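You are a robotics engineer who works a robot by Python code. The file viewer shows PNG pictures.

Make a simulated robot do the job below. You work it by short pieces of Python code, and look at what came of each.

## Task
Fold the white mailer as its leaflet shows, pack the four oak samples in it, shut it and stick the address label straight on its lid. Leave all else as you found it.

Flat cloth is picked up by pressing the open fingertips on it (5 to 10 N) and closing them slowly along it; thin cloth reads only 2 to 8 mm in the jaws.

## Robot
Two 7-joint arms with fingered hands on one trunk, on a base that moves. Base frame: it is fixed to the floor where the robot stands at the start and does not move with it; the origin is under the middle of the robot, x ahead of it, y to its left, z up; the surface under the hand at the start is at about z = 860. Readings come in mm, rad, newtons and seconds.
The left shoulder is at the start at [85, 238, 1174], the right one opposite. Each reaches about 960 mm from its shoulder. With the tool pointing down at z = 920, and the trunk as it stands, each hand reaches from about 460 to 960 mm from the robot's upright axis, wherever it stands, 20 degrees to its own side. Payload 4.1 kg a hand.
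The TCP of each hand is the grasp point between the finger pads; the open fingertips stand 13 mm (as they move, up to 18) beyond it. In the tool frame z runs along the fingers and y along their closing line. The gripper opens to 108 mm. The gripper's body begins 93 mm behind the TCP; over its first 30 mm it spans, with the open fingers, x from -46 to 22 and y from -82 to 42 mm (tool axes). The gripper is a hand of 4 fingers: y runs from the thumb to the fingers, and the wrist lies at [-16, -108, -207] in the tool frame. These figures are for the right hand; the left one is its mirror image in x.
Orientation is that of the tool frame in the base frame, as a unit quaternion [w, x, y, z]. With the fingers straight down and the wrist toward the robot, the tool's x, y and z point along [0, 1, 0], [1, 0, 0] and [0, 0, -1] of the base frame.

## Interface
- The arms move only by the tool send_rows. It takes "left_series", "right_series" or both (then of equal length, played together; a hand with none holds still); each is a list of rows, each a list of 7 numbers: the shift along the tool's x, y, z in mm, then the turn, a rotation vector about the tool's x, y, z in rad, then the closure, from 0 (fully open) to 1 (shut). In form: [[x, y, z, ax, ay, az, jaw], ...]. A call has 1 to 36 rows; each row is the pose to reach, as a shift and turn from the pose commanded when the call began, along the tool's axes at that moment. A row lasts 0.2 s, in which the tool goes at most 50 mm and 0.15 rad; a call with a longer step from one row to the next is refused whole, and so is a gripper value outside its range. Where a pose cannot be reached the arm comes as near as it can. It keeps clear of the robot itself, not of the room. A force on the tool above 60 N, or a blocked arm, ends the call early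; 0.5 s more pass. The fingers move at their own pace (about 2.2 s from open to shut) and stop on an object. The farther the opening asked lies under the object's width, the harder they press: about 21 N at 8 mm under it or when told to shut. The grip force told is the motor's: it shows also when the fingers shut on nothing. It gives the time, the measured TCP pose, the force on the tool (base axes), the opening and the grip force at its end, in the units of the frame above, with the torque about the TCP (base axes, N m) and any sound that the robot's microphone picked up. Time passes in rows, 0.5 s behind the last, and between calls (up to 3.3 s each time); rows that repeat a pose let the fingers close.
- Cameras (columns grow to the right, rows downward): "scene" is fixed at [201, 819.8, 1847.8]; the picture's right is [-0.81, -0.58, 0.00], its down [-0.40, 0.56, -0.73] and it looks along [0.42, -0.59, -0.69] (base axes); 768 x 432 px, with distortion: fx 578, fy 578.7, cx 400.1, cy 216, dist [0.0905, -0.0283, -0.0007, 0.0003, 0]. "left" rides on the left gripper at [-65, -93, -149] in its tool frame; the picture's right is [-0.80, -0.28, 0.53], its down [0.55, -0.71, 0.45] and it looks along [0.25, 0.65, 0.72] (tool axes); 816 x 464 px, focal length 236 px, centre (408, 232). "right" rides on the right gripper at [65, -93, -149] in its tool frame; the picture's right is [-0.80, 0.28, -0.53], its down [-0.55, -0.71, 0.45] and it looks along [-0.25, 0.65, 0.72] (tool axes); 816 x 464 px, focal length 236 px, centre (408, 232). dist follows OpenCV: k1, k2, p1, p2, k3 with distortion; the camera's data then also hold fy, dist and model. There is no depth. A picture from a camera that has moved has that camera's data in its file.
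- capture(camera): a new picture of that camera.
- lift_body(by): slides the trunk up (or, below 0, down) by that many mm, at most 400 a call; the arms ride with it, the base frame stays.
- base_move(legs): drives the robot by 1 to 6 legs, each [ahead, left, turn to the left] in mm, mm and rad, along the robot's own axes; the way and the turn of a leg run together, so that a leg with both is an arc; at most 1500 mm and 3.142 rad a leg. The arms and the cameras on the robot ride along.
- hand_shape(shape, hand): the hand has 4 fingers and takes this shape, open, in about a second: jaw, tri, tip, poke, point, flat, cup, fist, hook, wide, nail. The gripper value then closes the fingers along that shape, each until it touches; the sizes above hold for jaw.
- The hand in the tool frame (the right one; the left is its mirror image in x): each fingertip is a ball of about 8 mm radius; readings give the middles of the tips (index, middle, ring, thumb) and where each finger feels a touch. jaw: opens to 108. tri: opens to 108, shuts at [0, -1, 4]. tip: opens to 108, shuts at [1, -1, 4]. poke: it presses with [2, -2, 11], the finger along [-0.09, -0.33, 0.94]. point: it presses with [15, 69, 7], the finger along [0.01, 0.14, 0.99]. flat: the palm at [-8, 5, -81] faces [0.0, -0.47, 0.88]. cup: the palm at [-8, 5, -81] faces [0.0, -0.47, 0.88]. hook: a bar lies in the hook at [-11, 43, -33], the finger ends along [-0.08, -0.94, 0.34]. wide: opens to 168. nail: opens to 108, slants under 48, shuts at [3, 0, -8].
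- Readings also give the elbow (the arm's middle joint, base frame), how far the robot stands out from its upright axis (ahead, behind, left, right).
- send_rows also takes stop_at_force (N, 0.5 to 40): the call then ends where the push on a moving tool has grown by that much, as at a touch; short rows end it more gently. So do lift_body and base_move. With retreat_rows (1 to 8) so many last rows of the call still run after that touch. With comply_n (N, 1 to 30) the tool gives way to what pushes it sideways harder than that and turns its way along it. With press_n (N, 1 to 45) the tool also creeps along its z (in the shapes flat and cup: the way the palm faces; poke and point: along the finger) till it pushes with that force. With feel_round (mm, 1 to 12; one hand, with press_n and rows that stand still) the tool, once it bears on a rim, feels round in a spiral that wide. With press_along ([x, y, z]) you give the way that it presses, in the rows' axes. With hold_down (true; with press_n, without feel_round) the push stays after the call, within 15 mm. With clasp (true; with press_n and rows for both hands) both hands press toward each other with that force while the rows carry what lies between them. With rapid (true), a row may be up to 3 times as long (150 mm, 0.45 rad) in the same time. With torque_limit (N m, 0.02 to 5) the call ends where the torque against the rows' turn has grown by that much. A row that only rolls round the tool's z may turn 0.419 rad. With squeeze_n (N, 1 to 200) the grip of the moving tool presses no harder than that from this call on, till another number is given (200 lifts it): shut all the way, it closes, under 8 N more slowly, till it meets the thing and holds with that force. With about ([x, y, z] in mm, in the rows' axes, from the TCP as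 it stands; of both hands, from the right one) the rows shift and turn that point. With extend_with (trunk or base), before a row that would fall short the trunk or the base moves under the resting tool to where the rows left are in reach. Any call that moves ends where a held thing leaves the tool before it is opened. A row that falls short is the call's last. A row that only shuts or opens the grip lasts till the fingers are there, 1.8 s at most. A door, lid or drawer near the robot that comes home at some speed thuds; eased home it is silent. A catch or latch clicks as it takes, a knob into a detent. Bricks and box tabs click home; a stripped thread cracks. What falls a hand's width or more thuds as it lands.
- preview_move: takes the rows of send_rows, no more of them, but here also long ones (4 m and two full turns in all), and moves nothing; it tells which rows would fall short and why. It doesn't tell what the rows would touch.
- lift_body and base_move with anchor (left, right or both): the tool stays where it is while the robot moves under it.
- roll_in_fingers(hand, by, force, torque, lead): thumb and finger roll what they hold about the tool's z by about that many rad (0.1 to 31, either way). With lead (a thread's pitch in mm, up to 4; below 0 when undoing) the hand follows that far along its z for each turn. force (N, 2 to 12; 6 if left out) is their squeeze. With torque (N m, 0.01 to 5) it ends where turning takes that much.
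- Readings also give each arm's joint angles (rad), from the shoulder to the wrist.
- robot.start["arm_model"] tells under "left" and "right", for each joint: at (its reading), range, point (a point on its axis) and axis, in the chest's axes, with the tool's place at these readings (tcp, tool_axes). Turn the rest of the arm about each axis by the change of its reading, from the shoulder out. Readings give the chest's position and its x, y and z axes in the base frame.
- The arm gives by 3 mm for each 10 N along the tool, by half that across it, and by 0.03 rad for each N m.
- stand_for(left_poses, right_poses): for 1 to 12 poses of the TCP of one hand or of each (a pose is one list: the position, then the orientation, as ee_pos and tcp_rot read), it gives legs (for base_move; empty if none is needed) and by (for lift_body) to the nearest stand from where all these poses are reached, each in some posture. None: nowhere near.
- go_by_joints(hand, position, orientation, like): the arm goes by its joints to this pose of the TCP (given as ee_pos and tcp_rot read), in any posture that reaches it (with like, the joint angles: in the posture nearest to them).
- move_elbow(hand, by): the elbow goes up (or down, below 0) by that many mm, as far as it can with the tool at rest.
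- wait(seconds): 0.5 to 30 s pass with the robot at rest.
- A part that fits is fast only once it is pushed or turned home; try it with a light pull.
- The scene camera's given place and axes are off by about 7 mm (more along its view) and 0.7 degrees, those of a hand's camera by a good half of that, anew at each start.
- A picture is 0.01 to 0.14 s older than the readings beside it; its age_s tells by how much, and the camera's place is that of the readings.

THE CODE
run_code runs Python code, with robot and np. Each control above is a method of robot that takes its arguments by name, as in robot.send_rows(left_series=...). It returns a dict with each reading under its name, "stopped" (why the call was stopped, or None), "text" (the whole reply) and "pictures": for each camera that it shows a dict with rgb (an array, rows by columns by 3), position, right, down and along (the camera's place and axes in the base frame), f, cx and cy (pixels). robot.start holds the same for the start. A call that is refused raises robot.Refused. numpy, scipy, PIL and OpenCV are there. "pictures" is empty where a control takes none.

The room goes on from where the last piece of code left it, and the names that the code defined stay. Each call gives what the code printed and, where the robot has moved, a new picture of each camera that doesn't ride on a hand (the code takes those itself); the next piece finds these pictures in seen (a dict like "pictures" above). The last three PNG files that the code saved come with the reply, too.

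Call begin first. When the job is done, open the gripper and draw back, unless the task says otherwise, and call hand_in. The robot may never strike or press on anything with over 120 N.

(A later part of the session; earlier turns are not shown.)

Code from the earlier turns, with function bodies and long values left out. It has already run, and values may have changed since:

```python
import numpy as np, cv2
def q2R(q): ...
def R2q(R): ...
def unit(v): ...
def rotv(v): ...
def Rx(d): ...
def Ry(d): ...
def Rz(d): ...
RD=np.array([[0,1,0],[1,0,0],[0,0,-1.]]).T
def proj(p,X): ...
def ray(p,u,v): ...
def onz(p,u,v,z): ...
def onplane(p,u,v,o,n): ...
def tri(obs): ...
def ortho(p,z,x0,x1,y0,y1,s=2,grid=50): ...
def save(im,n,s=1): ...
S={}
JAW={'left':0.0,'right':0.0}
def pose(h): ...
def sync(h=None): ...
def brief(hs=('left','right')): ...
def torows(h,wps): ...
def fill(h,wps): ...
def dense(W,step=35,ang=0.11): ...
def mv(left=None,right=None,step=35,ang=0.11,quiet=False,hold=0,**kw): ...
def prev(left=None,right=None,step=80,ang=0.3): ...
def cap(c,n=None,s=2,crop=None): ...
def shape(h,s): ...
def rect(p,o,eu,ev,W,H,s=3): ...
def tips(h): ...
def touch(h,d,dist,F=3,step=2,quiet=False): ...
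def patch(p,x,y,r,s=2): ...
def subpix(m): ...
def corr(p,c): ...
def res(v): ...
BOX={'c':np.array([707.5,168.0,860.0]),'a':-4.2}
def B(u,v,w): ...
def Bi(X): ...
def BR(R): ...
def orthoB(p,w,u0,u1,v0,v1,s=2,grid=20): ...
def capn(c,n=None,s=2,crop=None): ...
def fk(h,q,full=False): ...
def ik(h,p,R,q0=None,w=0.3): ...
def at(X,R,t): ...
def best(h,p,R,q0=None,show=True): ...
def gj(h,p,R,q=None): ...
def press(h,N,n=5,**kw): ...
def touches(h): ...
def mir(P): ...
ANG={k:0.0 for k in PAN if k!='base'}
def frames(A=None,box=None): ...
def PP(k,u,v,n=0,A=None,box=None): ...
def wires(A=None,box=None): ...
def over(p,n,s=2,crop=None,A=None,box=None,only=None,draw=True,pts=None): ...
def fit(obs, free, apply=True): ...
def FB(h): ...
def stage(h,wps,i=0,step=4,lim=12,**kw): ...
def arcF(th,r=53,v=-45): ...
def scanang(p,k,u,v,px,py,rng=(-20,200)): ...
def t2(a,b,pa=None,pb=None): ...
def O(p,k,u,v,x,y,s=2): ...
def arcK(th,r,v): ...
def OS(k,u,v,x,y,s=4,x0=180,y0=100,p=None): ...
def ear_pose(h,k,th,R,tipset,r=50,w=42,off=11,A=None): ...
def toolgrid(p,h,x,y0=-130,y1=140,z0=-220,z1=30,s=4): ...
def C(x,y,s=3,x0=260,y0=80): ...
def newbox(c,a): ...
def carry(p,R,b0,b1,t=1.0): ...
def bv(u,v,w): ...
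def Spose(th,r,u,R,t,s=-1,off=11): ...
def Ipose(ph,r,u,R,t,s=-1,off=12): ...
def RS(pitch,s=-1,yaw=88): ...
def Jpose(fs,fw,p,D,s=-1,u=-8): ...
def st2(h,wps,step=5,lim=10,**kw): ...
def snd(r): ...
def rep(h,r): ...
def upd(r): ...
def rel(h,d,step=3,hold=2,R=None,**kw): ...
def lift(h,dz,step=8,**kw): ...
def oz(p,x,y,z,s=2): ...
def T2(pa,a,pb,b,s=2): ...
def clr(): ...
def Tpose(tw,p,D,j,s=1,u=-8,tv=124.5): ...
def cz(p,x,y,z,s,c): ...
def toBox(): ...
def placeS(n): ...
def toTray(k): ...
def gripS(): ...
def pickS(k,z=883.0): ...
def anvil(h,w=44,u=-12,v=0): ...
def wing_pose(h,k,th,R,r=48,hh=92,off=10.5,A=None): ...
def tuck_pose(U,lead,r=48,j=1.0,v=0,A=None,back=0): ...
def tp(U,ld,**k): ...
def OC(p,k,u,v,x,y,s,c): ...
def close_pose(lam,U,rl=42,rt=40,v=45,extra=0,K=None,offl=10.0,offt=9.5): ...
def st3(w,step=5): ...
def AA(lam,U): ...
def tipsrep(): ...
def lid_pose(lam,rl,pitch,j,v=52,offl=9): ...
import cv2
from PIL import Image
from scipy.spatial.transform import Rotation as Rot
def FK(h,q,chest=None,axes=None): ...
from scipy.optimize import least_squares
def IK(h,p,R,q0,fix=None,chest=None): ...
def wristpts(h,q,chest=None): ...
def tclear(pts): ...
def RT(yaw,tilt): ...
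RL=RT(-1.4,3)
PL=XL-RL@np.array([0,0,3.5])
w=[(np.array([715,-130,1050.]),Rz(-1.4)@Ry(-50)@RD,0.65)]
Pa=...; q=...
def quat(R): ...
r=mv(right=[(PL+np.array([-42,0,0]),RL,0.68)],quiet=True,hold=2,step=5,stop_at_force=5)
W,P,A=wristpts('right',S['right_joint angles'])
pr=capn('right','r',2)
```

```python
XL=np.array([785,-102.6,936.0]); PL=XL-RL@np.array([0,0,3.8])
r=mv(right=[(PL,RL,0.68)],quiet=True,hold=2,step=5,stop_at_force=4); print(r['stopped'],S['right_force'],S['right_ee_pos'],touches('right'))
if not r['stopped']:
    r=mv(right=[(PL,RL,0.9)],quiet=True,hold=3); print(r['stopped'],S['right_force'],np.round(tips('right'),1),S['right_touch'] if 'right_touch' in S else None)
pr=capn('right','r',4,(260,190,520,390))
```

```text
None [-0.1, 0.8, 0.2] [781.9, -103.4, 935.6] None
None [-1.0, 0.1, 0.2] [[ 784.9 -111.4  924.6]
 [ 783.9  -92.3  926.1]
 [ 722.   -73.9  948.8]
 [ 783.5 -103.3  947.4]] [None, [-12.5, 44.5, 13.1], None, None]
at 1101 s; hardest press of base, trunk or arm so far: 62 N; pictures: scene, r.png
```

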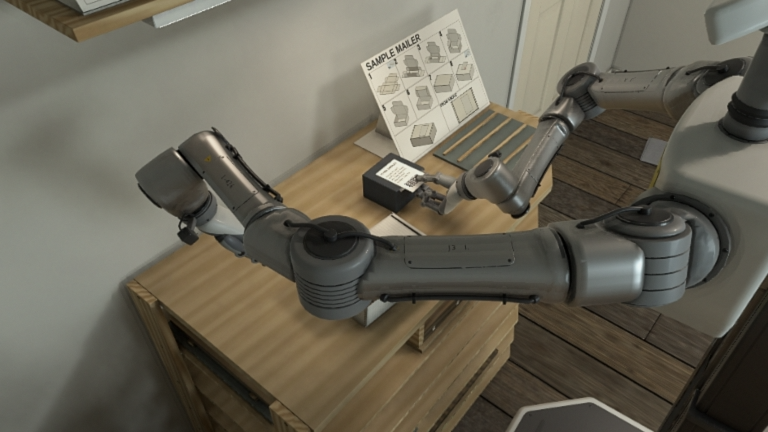

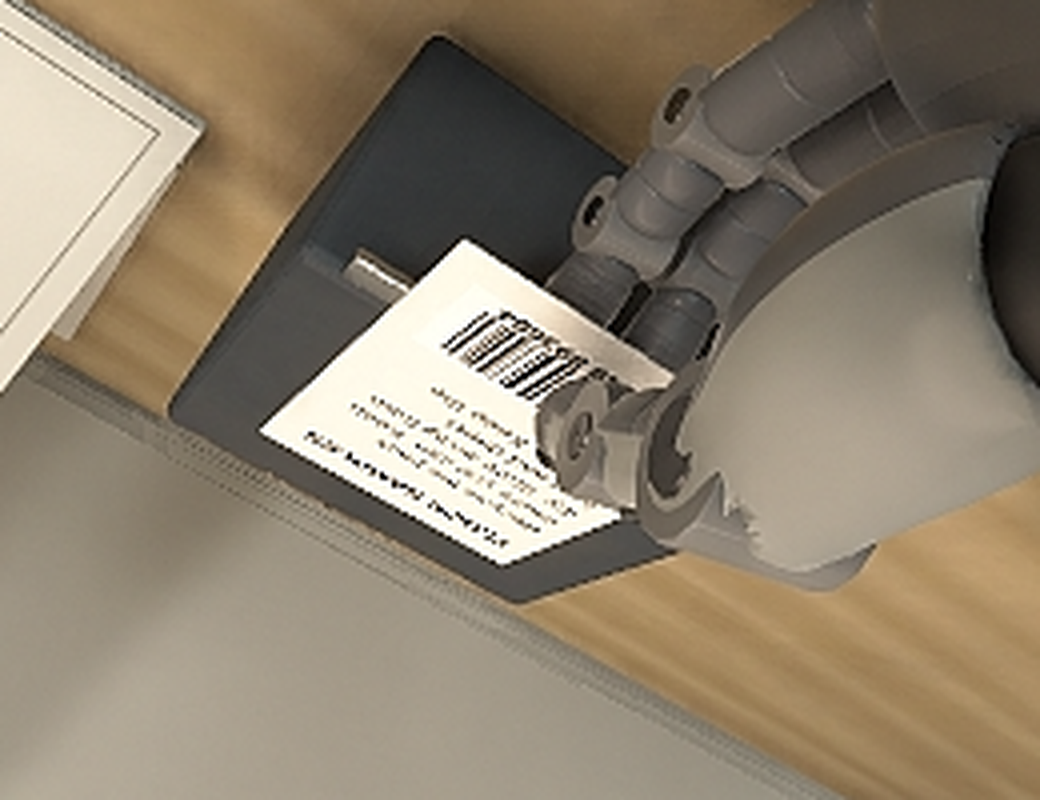

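```python
p0=capn('right','r0',4,(260,190,520,390))
r=mv(right=[(PL,RL,1.0)],quiet=True,hold=5,squeeze_n=8); print(r['stopped'],S['right_force'],S['right_width'],S['right_grip_force'],S['right_fingertips'],touches('right'))
print([l for l in r['text'].split('\n') if 'touch' in l or 'sound' in l.lower()])
pr=capn('right','r',4,(260,190,520,390))
```

```text
None [0.6, -1.0, -0.4] 0.0 8.3 [[8.7, 6.3, 4.1], [-8.4, 6.4, 5.1], [-27.9, -7.4, -68.1], [1.1, -6.2, 2.6]] [[110.7, -243.4, 75.3], [106.7, -226.0, 76.6], None, [110.0, -235.5, 76.7]]
['right_touch: [[8.9, 1.3, 3.9], [-8.8, 0.1, 2.3], -, [1.0, -0.1, 4.2]]']
at 1103 s; hardest press of base, trunk or arm so far: 62 N; pictures: scene, r0.png, r.png
```

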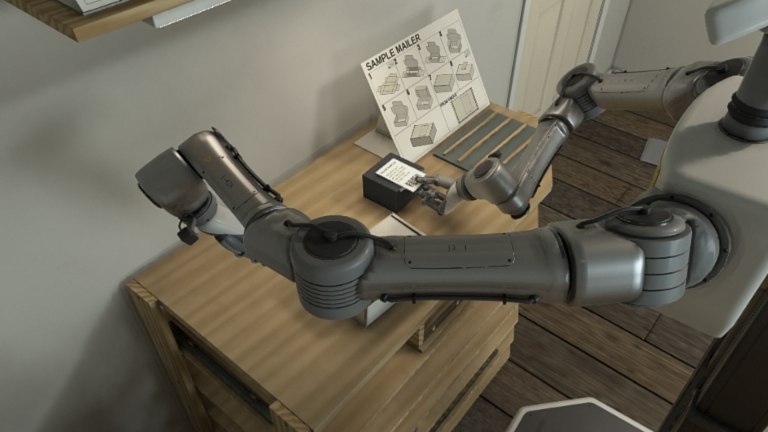

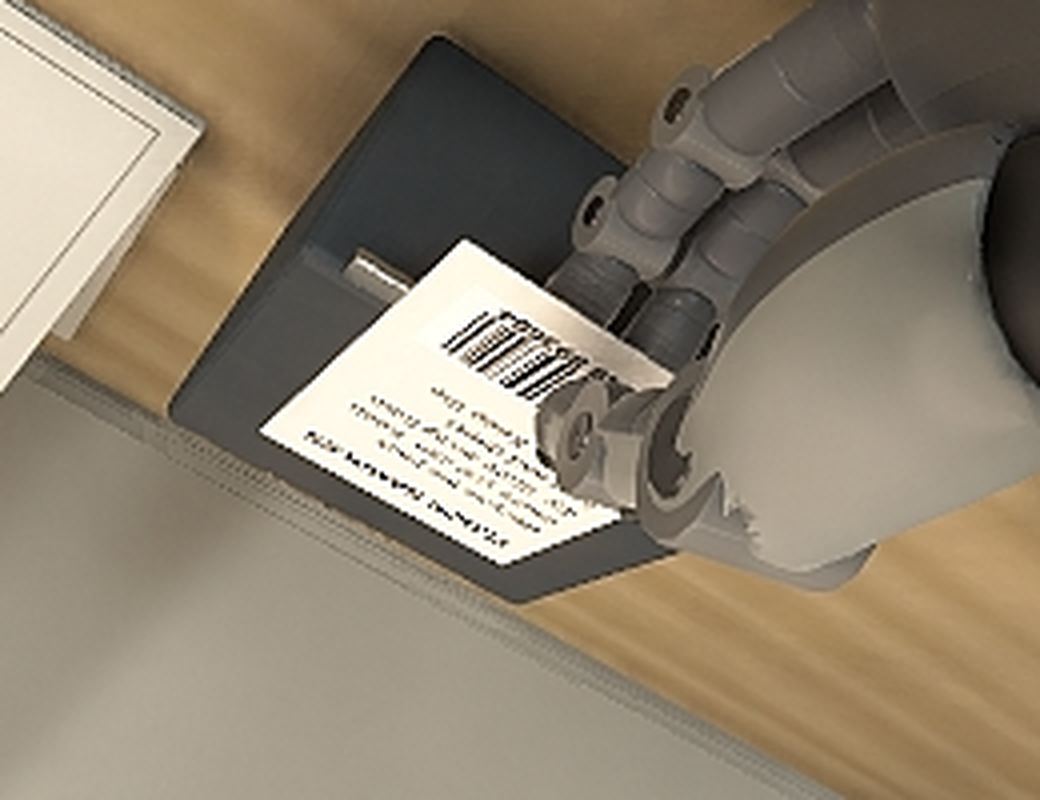

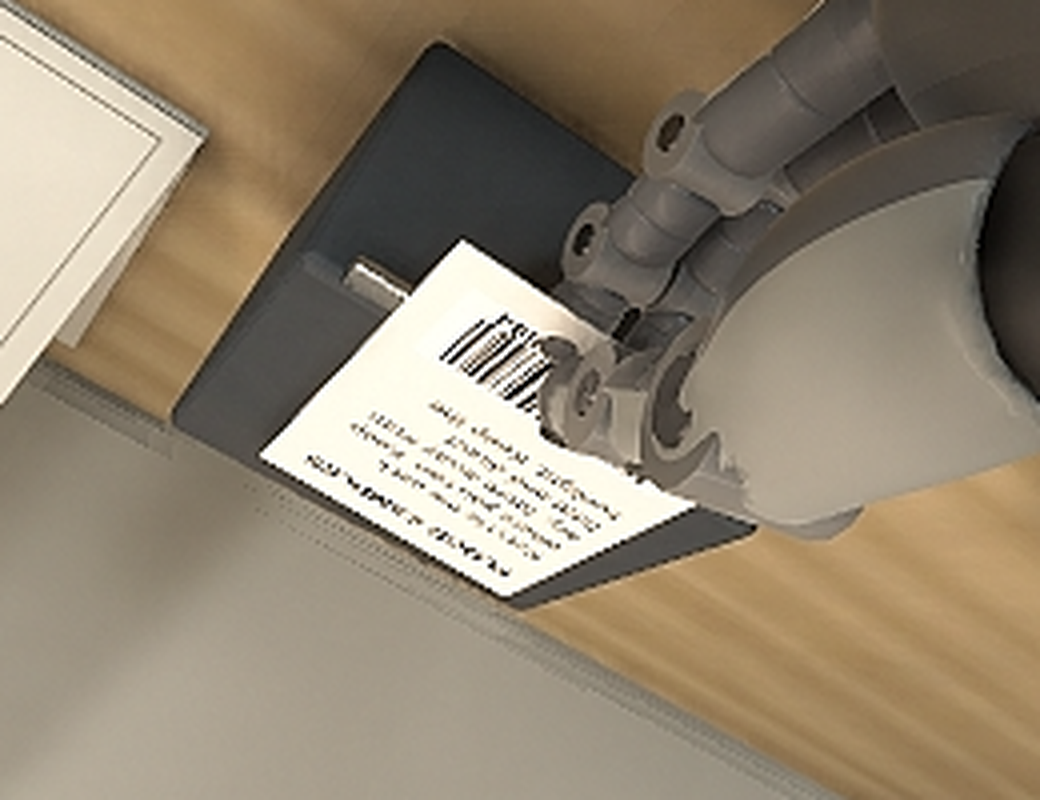

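```python
r=rel('right',(-3,0,12),step=2,stop_at_force=4); print(r['stopped'],S['right_force'],S['right_ee_pos'])
p1=capn('right','r1',4,(260,190,520,390))
if not r['stopped']:
    r=rel('right',(-35,0,55),step=6); print(r['stopped'],S['right_force'],S['right_ee_pos'],S['right_fingertips'])
pr=capn('right','r',4,(260,190,520,390)); ps=capn('scene','s',5,(340,120,540,250))
```

```text
None [-0.6, 0.4, 0.4] [777.0, -102.7, 948.3]
None [1.0, 0.0, 0.5] [742.5, -102.2, 1004.2] [[9.9, 5.6, 4.0], [-9.1, 5.2, 4.3], [-27.2, -4.1, -70.8], [0.7, -7.2, 2.2]]
at 1108 s; hardest press of base, trunk or arm so far: 62 N; pictures: scene, r1.png, r.png, s.png
```

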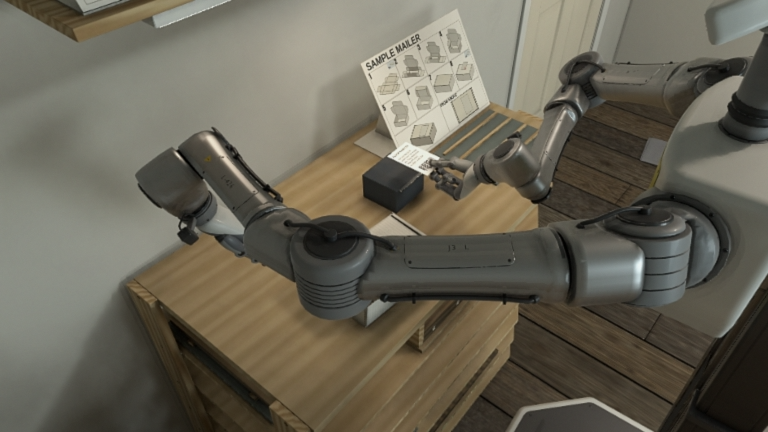

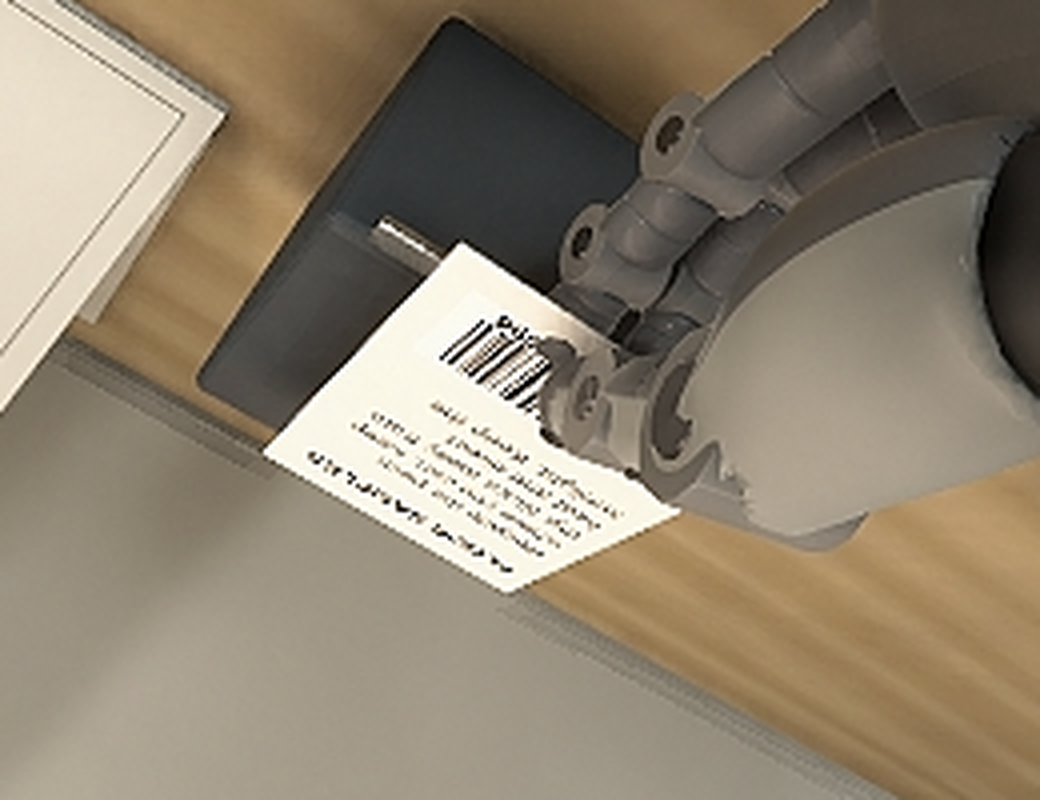

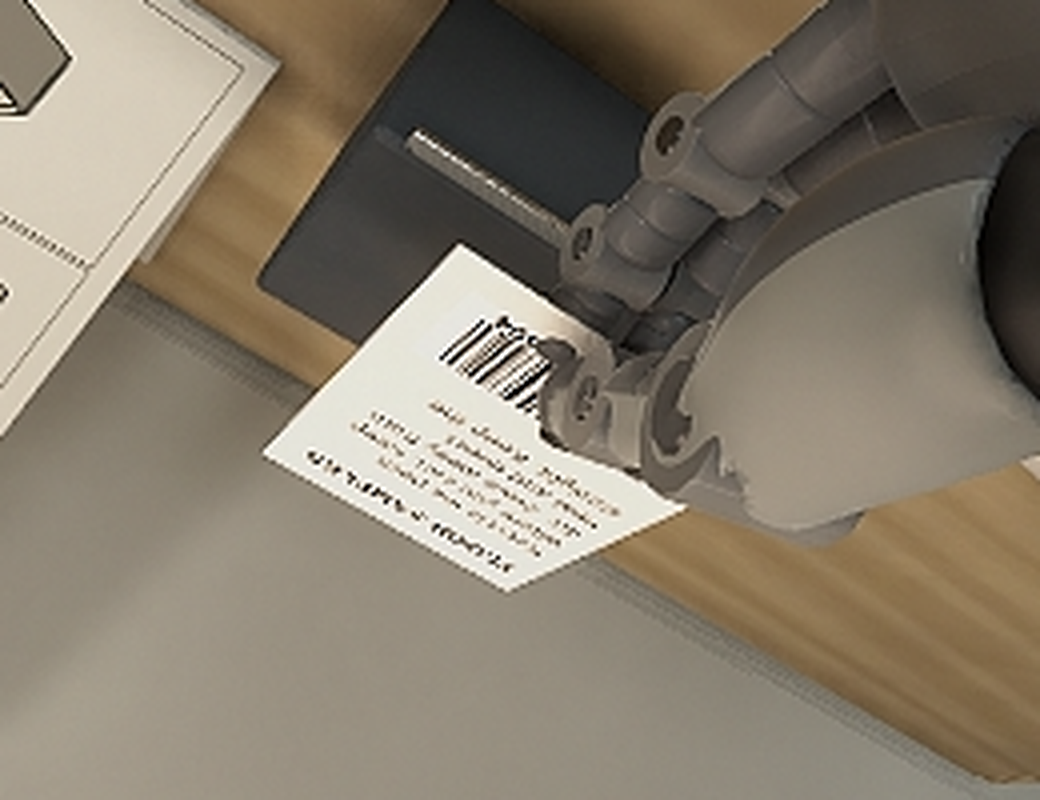

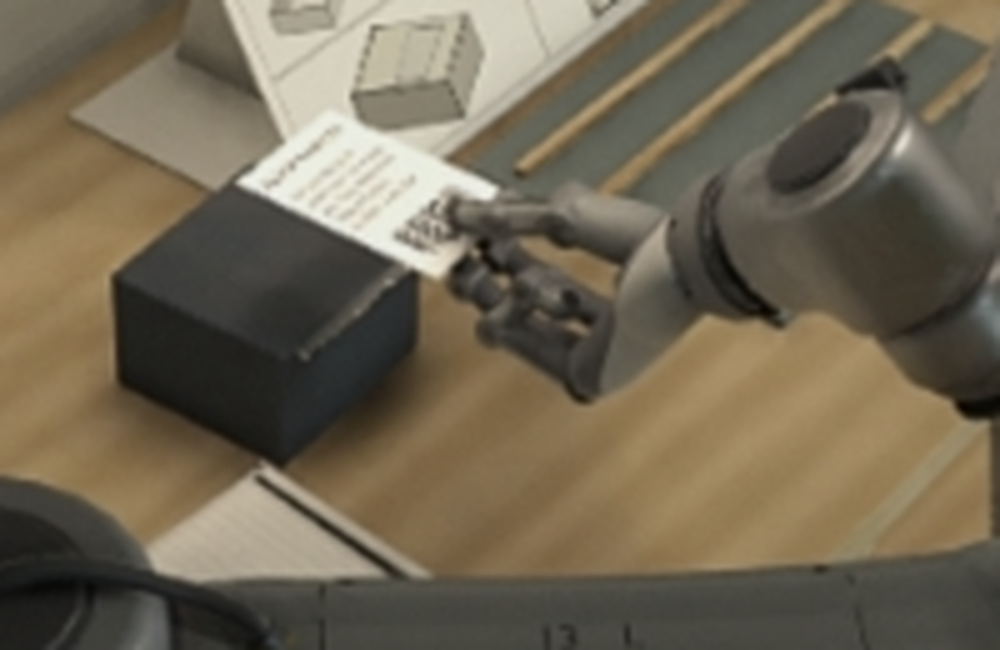

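```python
shape('left','poke')
RK=BR(Rz(-90)@RD)
w=[(B(50,60,200),RK,0.0),(B(50,-19,150),RK,0.0)]
r=prev(left=w)
if 'every row' in r['text']:
    r=mv(left=w[:1],quiet=True,hold=2,step=20); print(r['stopped'],S['left_elbow'],S['left_joint angles'])
    l1=capn('left','l1',2)
    r=mv(left=w[1:],quiet=True,hold=2,step=20); print(r['stopped'],S['left_elbow'],S['left_joint angles'],np.round(Bi(tips('left'))))
    l2=capn('left','l2',2)
    ANG['L']=92.3; ANG['U']=86
    over(l2,'l2o',s=2)
```

```text
left poke [[-1.7, 3.9, 4.3], [10.3, -4.0, -46.4], [26.9, -7.9, -53.1], [-6.2, -0.8, -39.5]] None
every row is in reach
left fingertips at the last pose, as now bent (base frame): [[757.0, 117.0, 1006.0], [770.0, 123.0, 1056.0], [787.0, 124.0, 1064.0], [754.0, 124.0, 1050.0]]
None [517.2, 488.0, 1302.5] [1.262, 1.065, -1.14, 1.648, 2.098, -1.189, -1.007]
None [541.4, 454.5, 1271.7] [1.236, 0.929, -1.21, 1.702, 1.958, -1.044, -0.876] [[ 47. -17. 145.]
 [ 59. -15. 199.]
 [ 77. -10. 208.]
 [ 44. -15. 192.]]
at 1114 s; hardest press of base, trunk or arm so far: 62 N; pictures: scene, l1.png, l2.png, l2o.png
```

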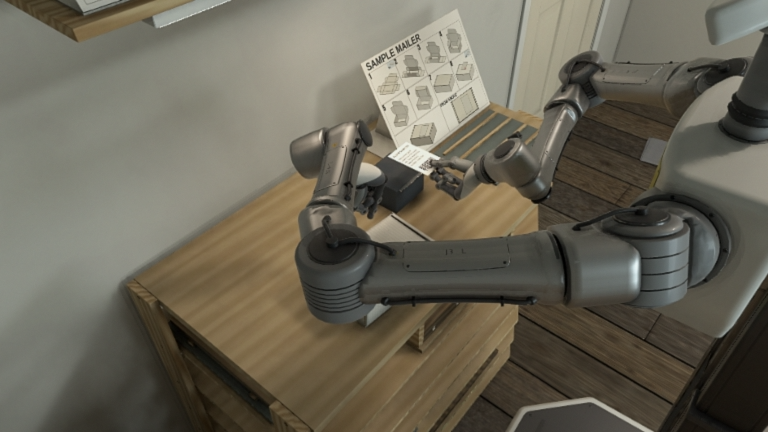

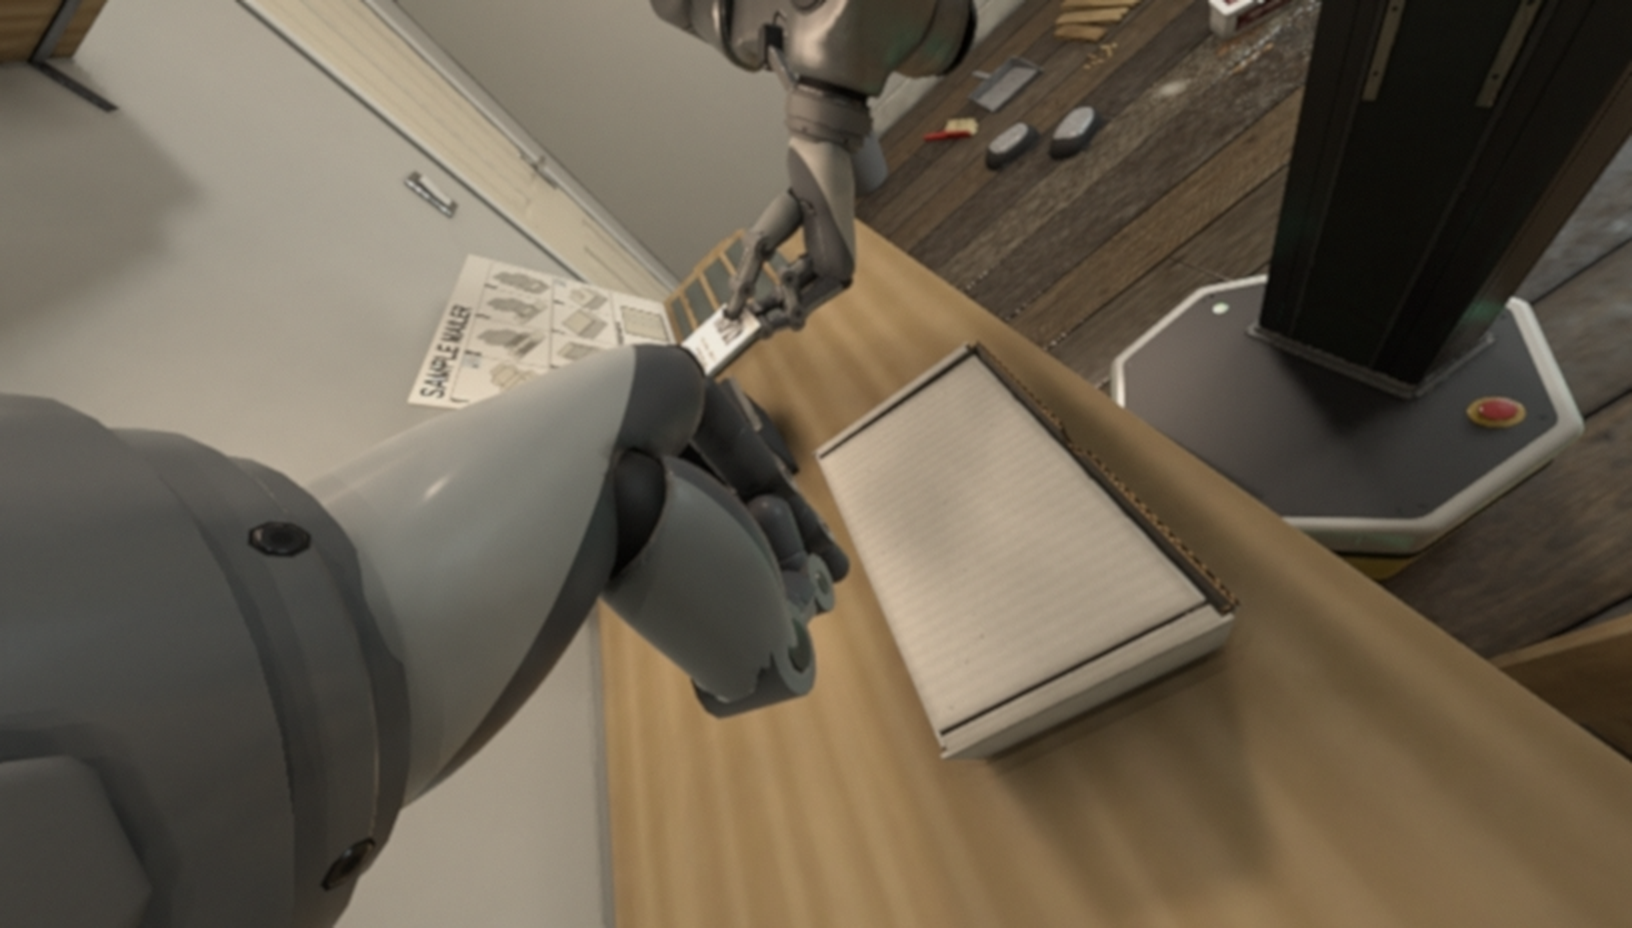

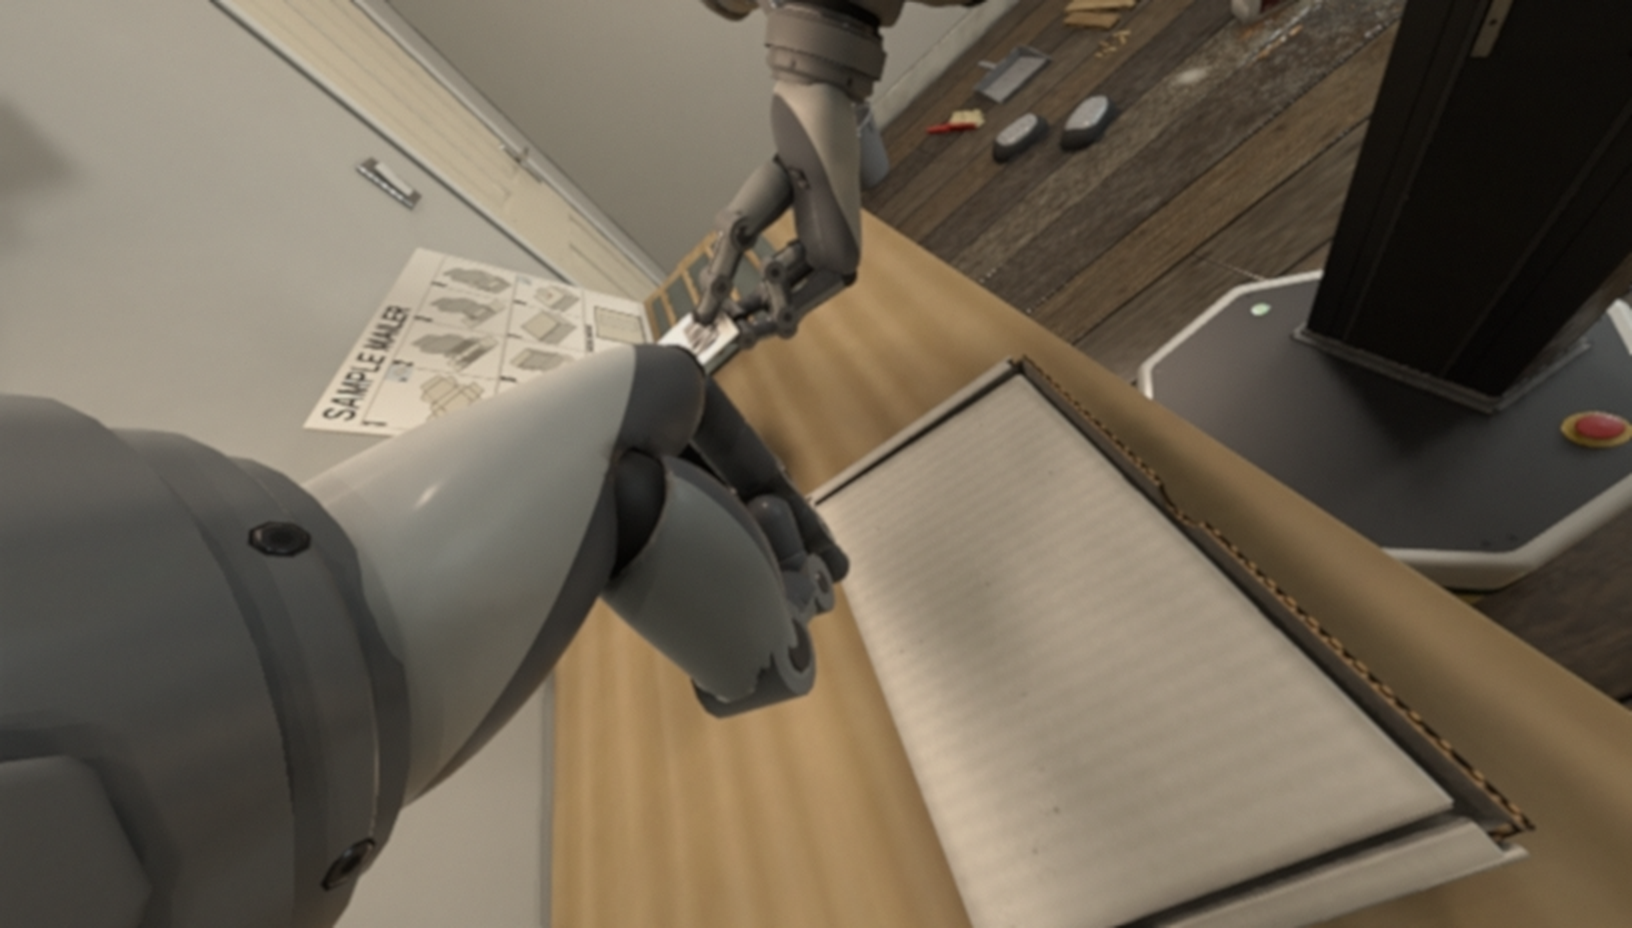

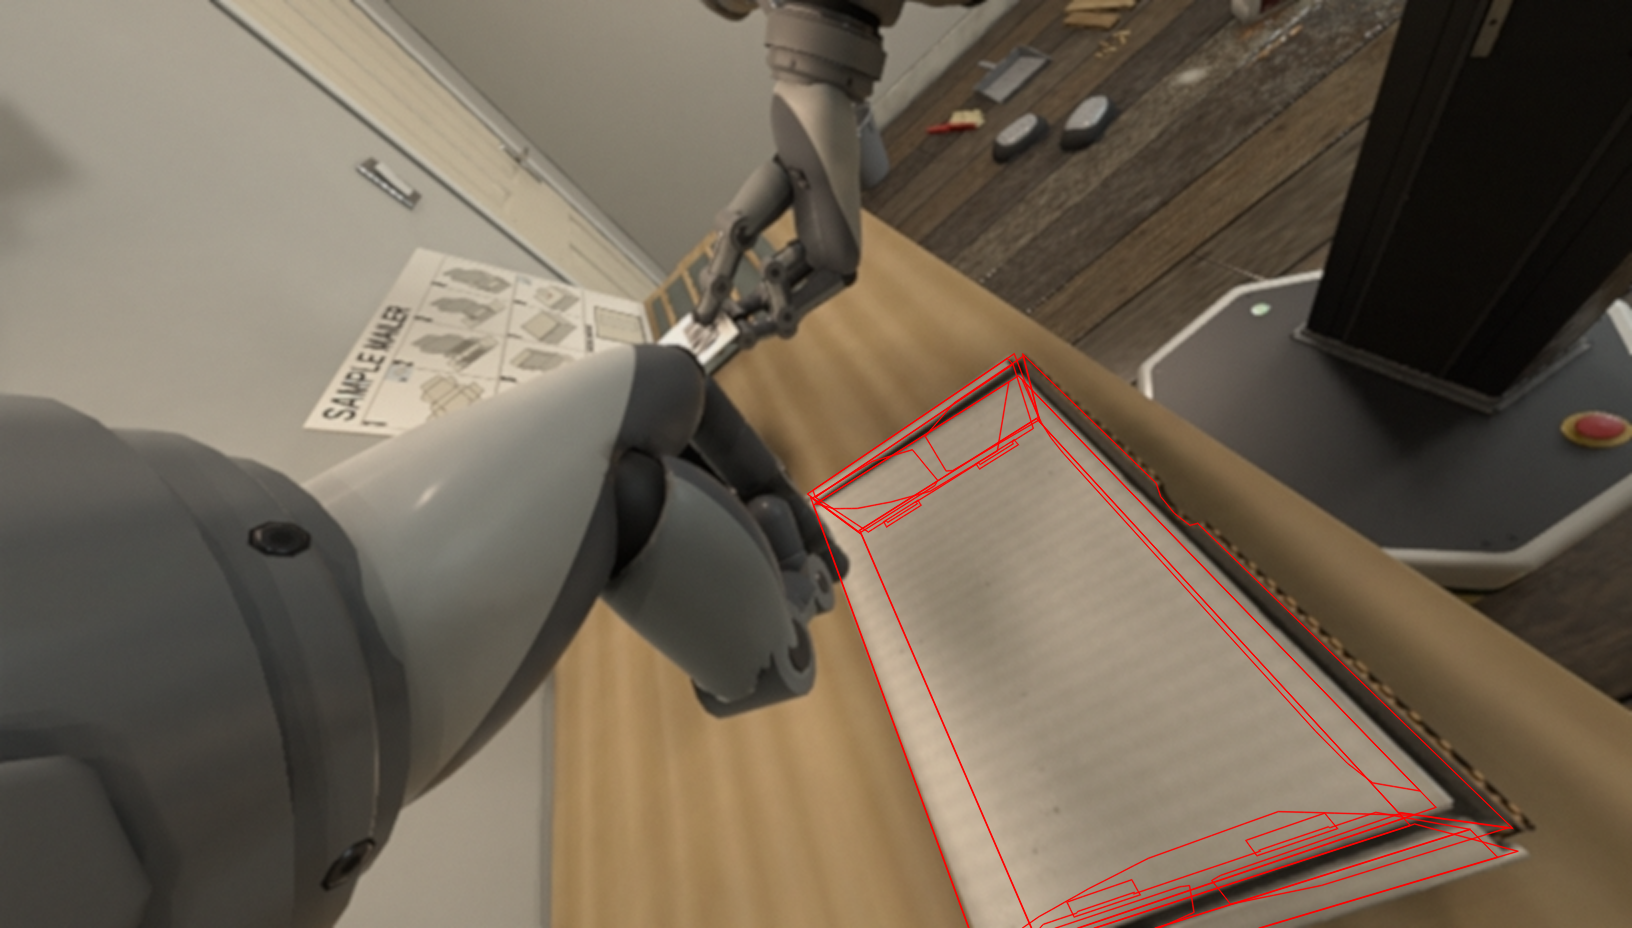

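```python
def px(p,X): return np.array(proj(p,np.array(X,float))).reshape(-1)
def lidpt(z,s,t):  # s: 0 at hinge..144 front, t: v
    x,y,a,w0,sl=z
    return np.array([x,y,860])+Rz(a)@np.array([74-s,t,w0-sl*s/144])
LO=[(l1,0,-105,821,458),(l1,144,-105,974,353),(l1,144,105,1207,600),(l1,0,105,941,733),(l2,0,-105,817,504),(l2,144,-105,1021,375),(l2,144,105,1451,802)]
def f(z): return np.concatenate([px(p,lidpt(z,s,t))-(np.array([x,y])+.5)/2+.5 for p,s,t,x,y in LO])
s=least_squares(f,[715.7,147.4,-9.8,75,5]); print(np.round(s.x,2),np.round(s.fun,1))
def rect(p,name,wf=lambda u:72.5+u*0.035,k=5,lab=True,ur=(-95,95),vr=(-130,130)):
    us=np.arange(ur[1],ur[0],-1/k); vs=np.arange(vr[1],vr[0],-1/k)
    U,V=np.meshgrid(us,vs,indexing='ij'); X=np.stack([U,V,wf(U)],-1).reshape(-1,3)@Rz(BOX['a']).T+BOX['c']
    xy=np.array(proj(p,X)).reshape(len(us),len(vs),2).astype(np.float32)
    im=cv2.remap(p['rgb'],xy[...,0],xy[...,1],cv2.INTER_CUBIC).copy()
    g=lambda u,v:(int(round((vr[1]-v)*k)),int(round((ur[1]-u)*k)))
    raw=im.copy()
    cv2.rectangle(im,g(74,105),g(-70,-105),(0,0,255),1)
    if lab: cv2.rectangle(im,g(LU+57.5,LV+38),g(LU-57.5,LV-38),(255,0,0),1)
    if name: Image.fromarray(im).save(name+'.png')
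    return raw
LU,LV=1.0,-19.3
_=rect(l1,'o1'); _=rect(l2,'o2')
```

```text
[713.04 148.55  -9.21  73.54   5.03] [ 0.4  0.9  0.9  1.7 -0.3  0.4 -0.7 -1.1 -0.6  0.6 -0.3 -1.1  0.5 -0.3]
at 1114 s; hardest press of base, trunk or arm so far: 62 N; pictures: o1.png, o2.png
```

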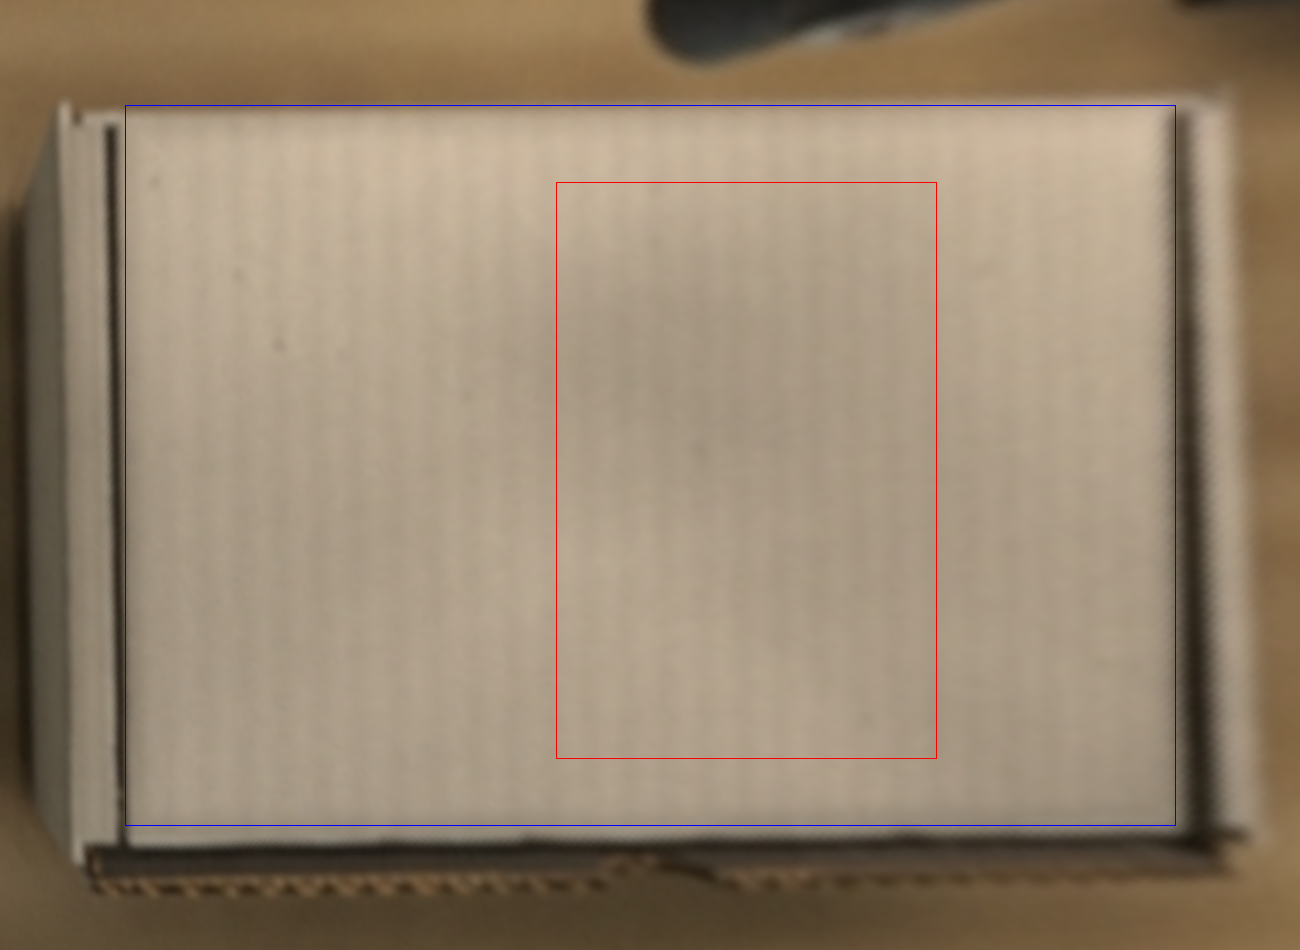

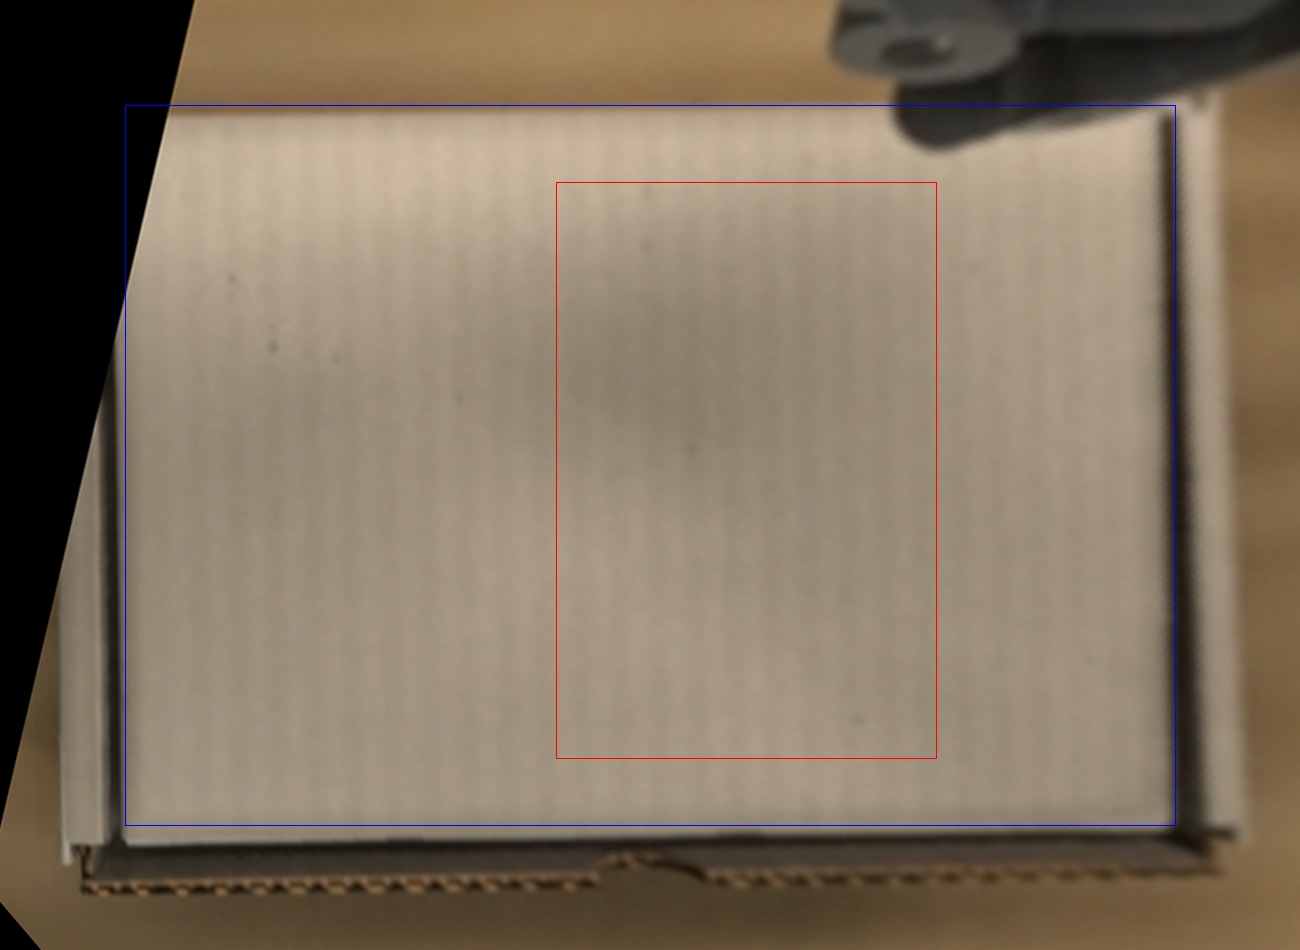

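```python
BOX['c']=np.array([713.9,148.3,860.]); BOX['a']=-9.1
wlid=lambda u:72.5+0.035*u
pr=capn('right','r',6,(300,230,470,360))
print(pose('right'))
# label frame: x along its length (far), y to its left, z up (printed side); origin at its centre
LW,LL=75.6,115.0
def labT(z):
    R0=np.array([[0,-1,0],[0,0,-1],[1,0,0.]])   # columns: label axes in tool frame
    Rl=R0@Rz(z[0])@Ry(z[1])@Rx(z[2]); return Rl,np.array(z[3:6])
def labW(z,hp,pts):
    Rl,t=labT(z); p,R=hp
    return (np.atleast_2d(pts)@Rl.T+t)@R.T+p
CN={'FL':(-1,1),'FR':(-1,-1),'BR':(1,-1),'BL':(1,1)}
cpt=lambda n:np.array([CN[n][0]*LL/2,CN[n][1]*LW/2,0])
def c1(x,y,s,c): return np.array([c[0]+(x+.5)/s-.5,c[1]+(y+.5)/s-.5])
def labfit(obs,z0,wp=0.5):
    def f(z):
        e=[]
        for p,hp,n,xy,wt in obs:
            if len(n)==2: e+=list(wt*(px(p,labW(z,hp,cpt(n))[0])-xy))
            else:
                a=px(p,labW(z,hp,cpt(n[:2]))[0]); b=px(p,labW(z,hp,cpt(n[3:]))[0]); d=(b-a)/np.linalg.norm(b-a)
                e.append(wt*(d[0]*(xy-a)[1]-d[1]*(xy-a)[0]))
        Rl,t=labT(z); e.append(wp*(Rl[:,2]@(np.array([0.3,-0.7,3.3])-t)))
        return np.array(e)
    s=least_squares(f,z0); Rl,t=labT(s.x)
    print('yaw,pitch,roll,t',np.round(s.x,2),'res',np.round(s.fun,1),'pinch in label',np.round(Rl.T@(np.array([0.3,-0.7,3.3])-t),1)); return s.x
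hp=pose('right'); c=(260,190)
obsR=[(pr,hp,n,c1(x,y,4,c),1) for n,x,y in [('FR',459,243),('BR',262,453),('BL',508,591),('BL-FL',688,508),('FR-FL',560,307)]]
ZL=labfit(obsR,[0,-8,0,0,-6,47])
```

```text
(array([ 741.4, -102.3, 1004.1]), array([[-0.03111176, -0.04890548,  0.99831874],
       [-0.99950692,  0.00575788, -0.03086672],
       [-0.00423865, -0.99878681, -0.04906051]]))
yaw,pitch,roll,t [ 1.73 -4.56  1.74 -2.6  -4.95 48.29] res [ 0.1 -0.1  0.2  0.1 -0.1  0.   0.2 -0.1 -0.3] pinch in label [-45.2  -1.6  -0.6]
at 1114 s; hardest press of base, trunk or arm so far: 62 N; pictures: r.png
```

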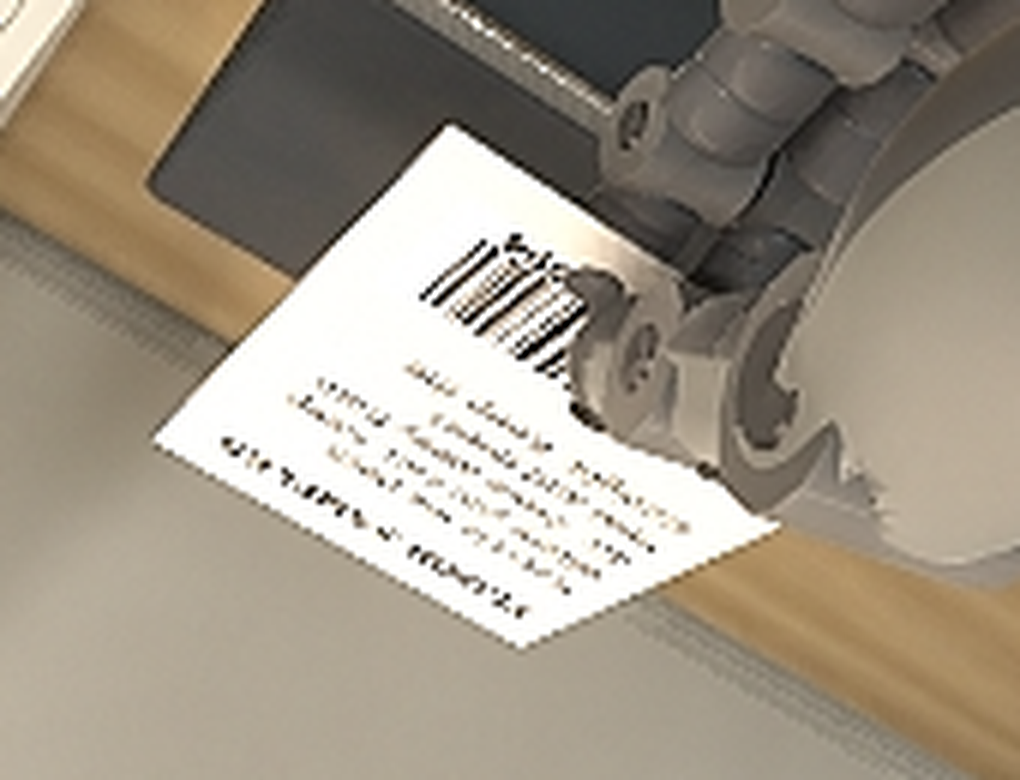

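```python
def lab_pose(theta,h,du=0,dv=0,dyaw=0,droll=0):
    Rw=BR(Rz(dyaw)@Ry(theta)@Rx(droll)); uf=LU+LL/2+du
    far=B(uf,LV+dv,wlid(uf)+h); cen=far-Rw@np.array([LL/2,0,0])
    Rl,t=labT(ZL); R=Rw@Rl.T; return (cen-R@t,R,1.0)
r=mv(left=[(B(62,30,190),RK,0.0)],quiet=True,hold=1,step=20); print(r['stopped'])
w1=lab_pose(12,60,dv=-130); w2=lab_pose(20,25)
r=prev(right=[w1,w2,lab_pose(19,0)])
if 'every row' in r['text']:
    r=mv(right=[w1,w2],quiet=True,hold=3,step=12,ang=0.05); print(r['stopped'],S['right_elbow'],S['right_joint angles'],S['right_fingertips'])
    hp=pose('right'); pr=capn('right','r',2); pl=capn('left','l',2)
    over(pl,'lo',s=4,crop=(350,130,650,380),draw=False,pts=[labW(ZL,hp,cpt(n))[0] for n in CN])
```

```text
None
every row is in reach
right fingertips at the last pose, as now bent (base frame): [[670.0, 126.0, 962.0], [673.0, 144.0, 961.0], [613.0, 174.0, 999.0], [675.0, 133.0, 974.0]]
None [592.1, -149.3, 1233.2] [1.428, 0.101, -1.569, 1.84, 0.93, -1.71, -0.916] [[10.2, 5.2, 4.1], [-8.9, 5.5, 4.6], [-27.2, -4.1, -70.8], [0.7, -7.2, 2.2]]
at 1121 s; hardest press of base, trunk or arm so far: 62 N; pictures: scene, r.png, l.png, lo.png
```

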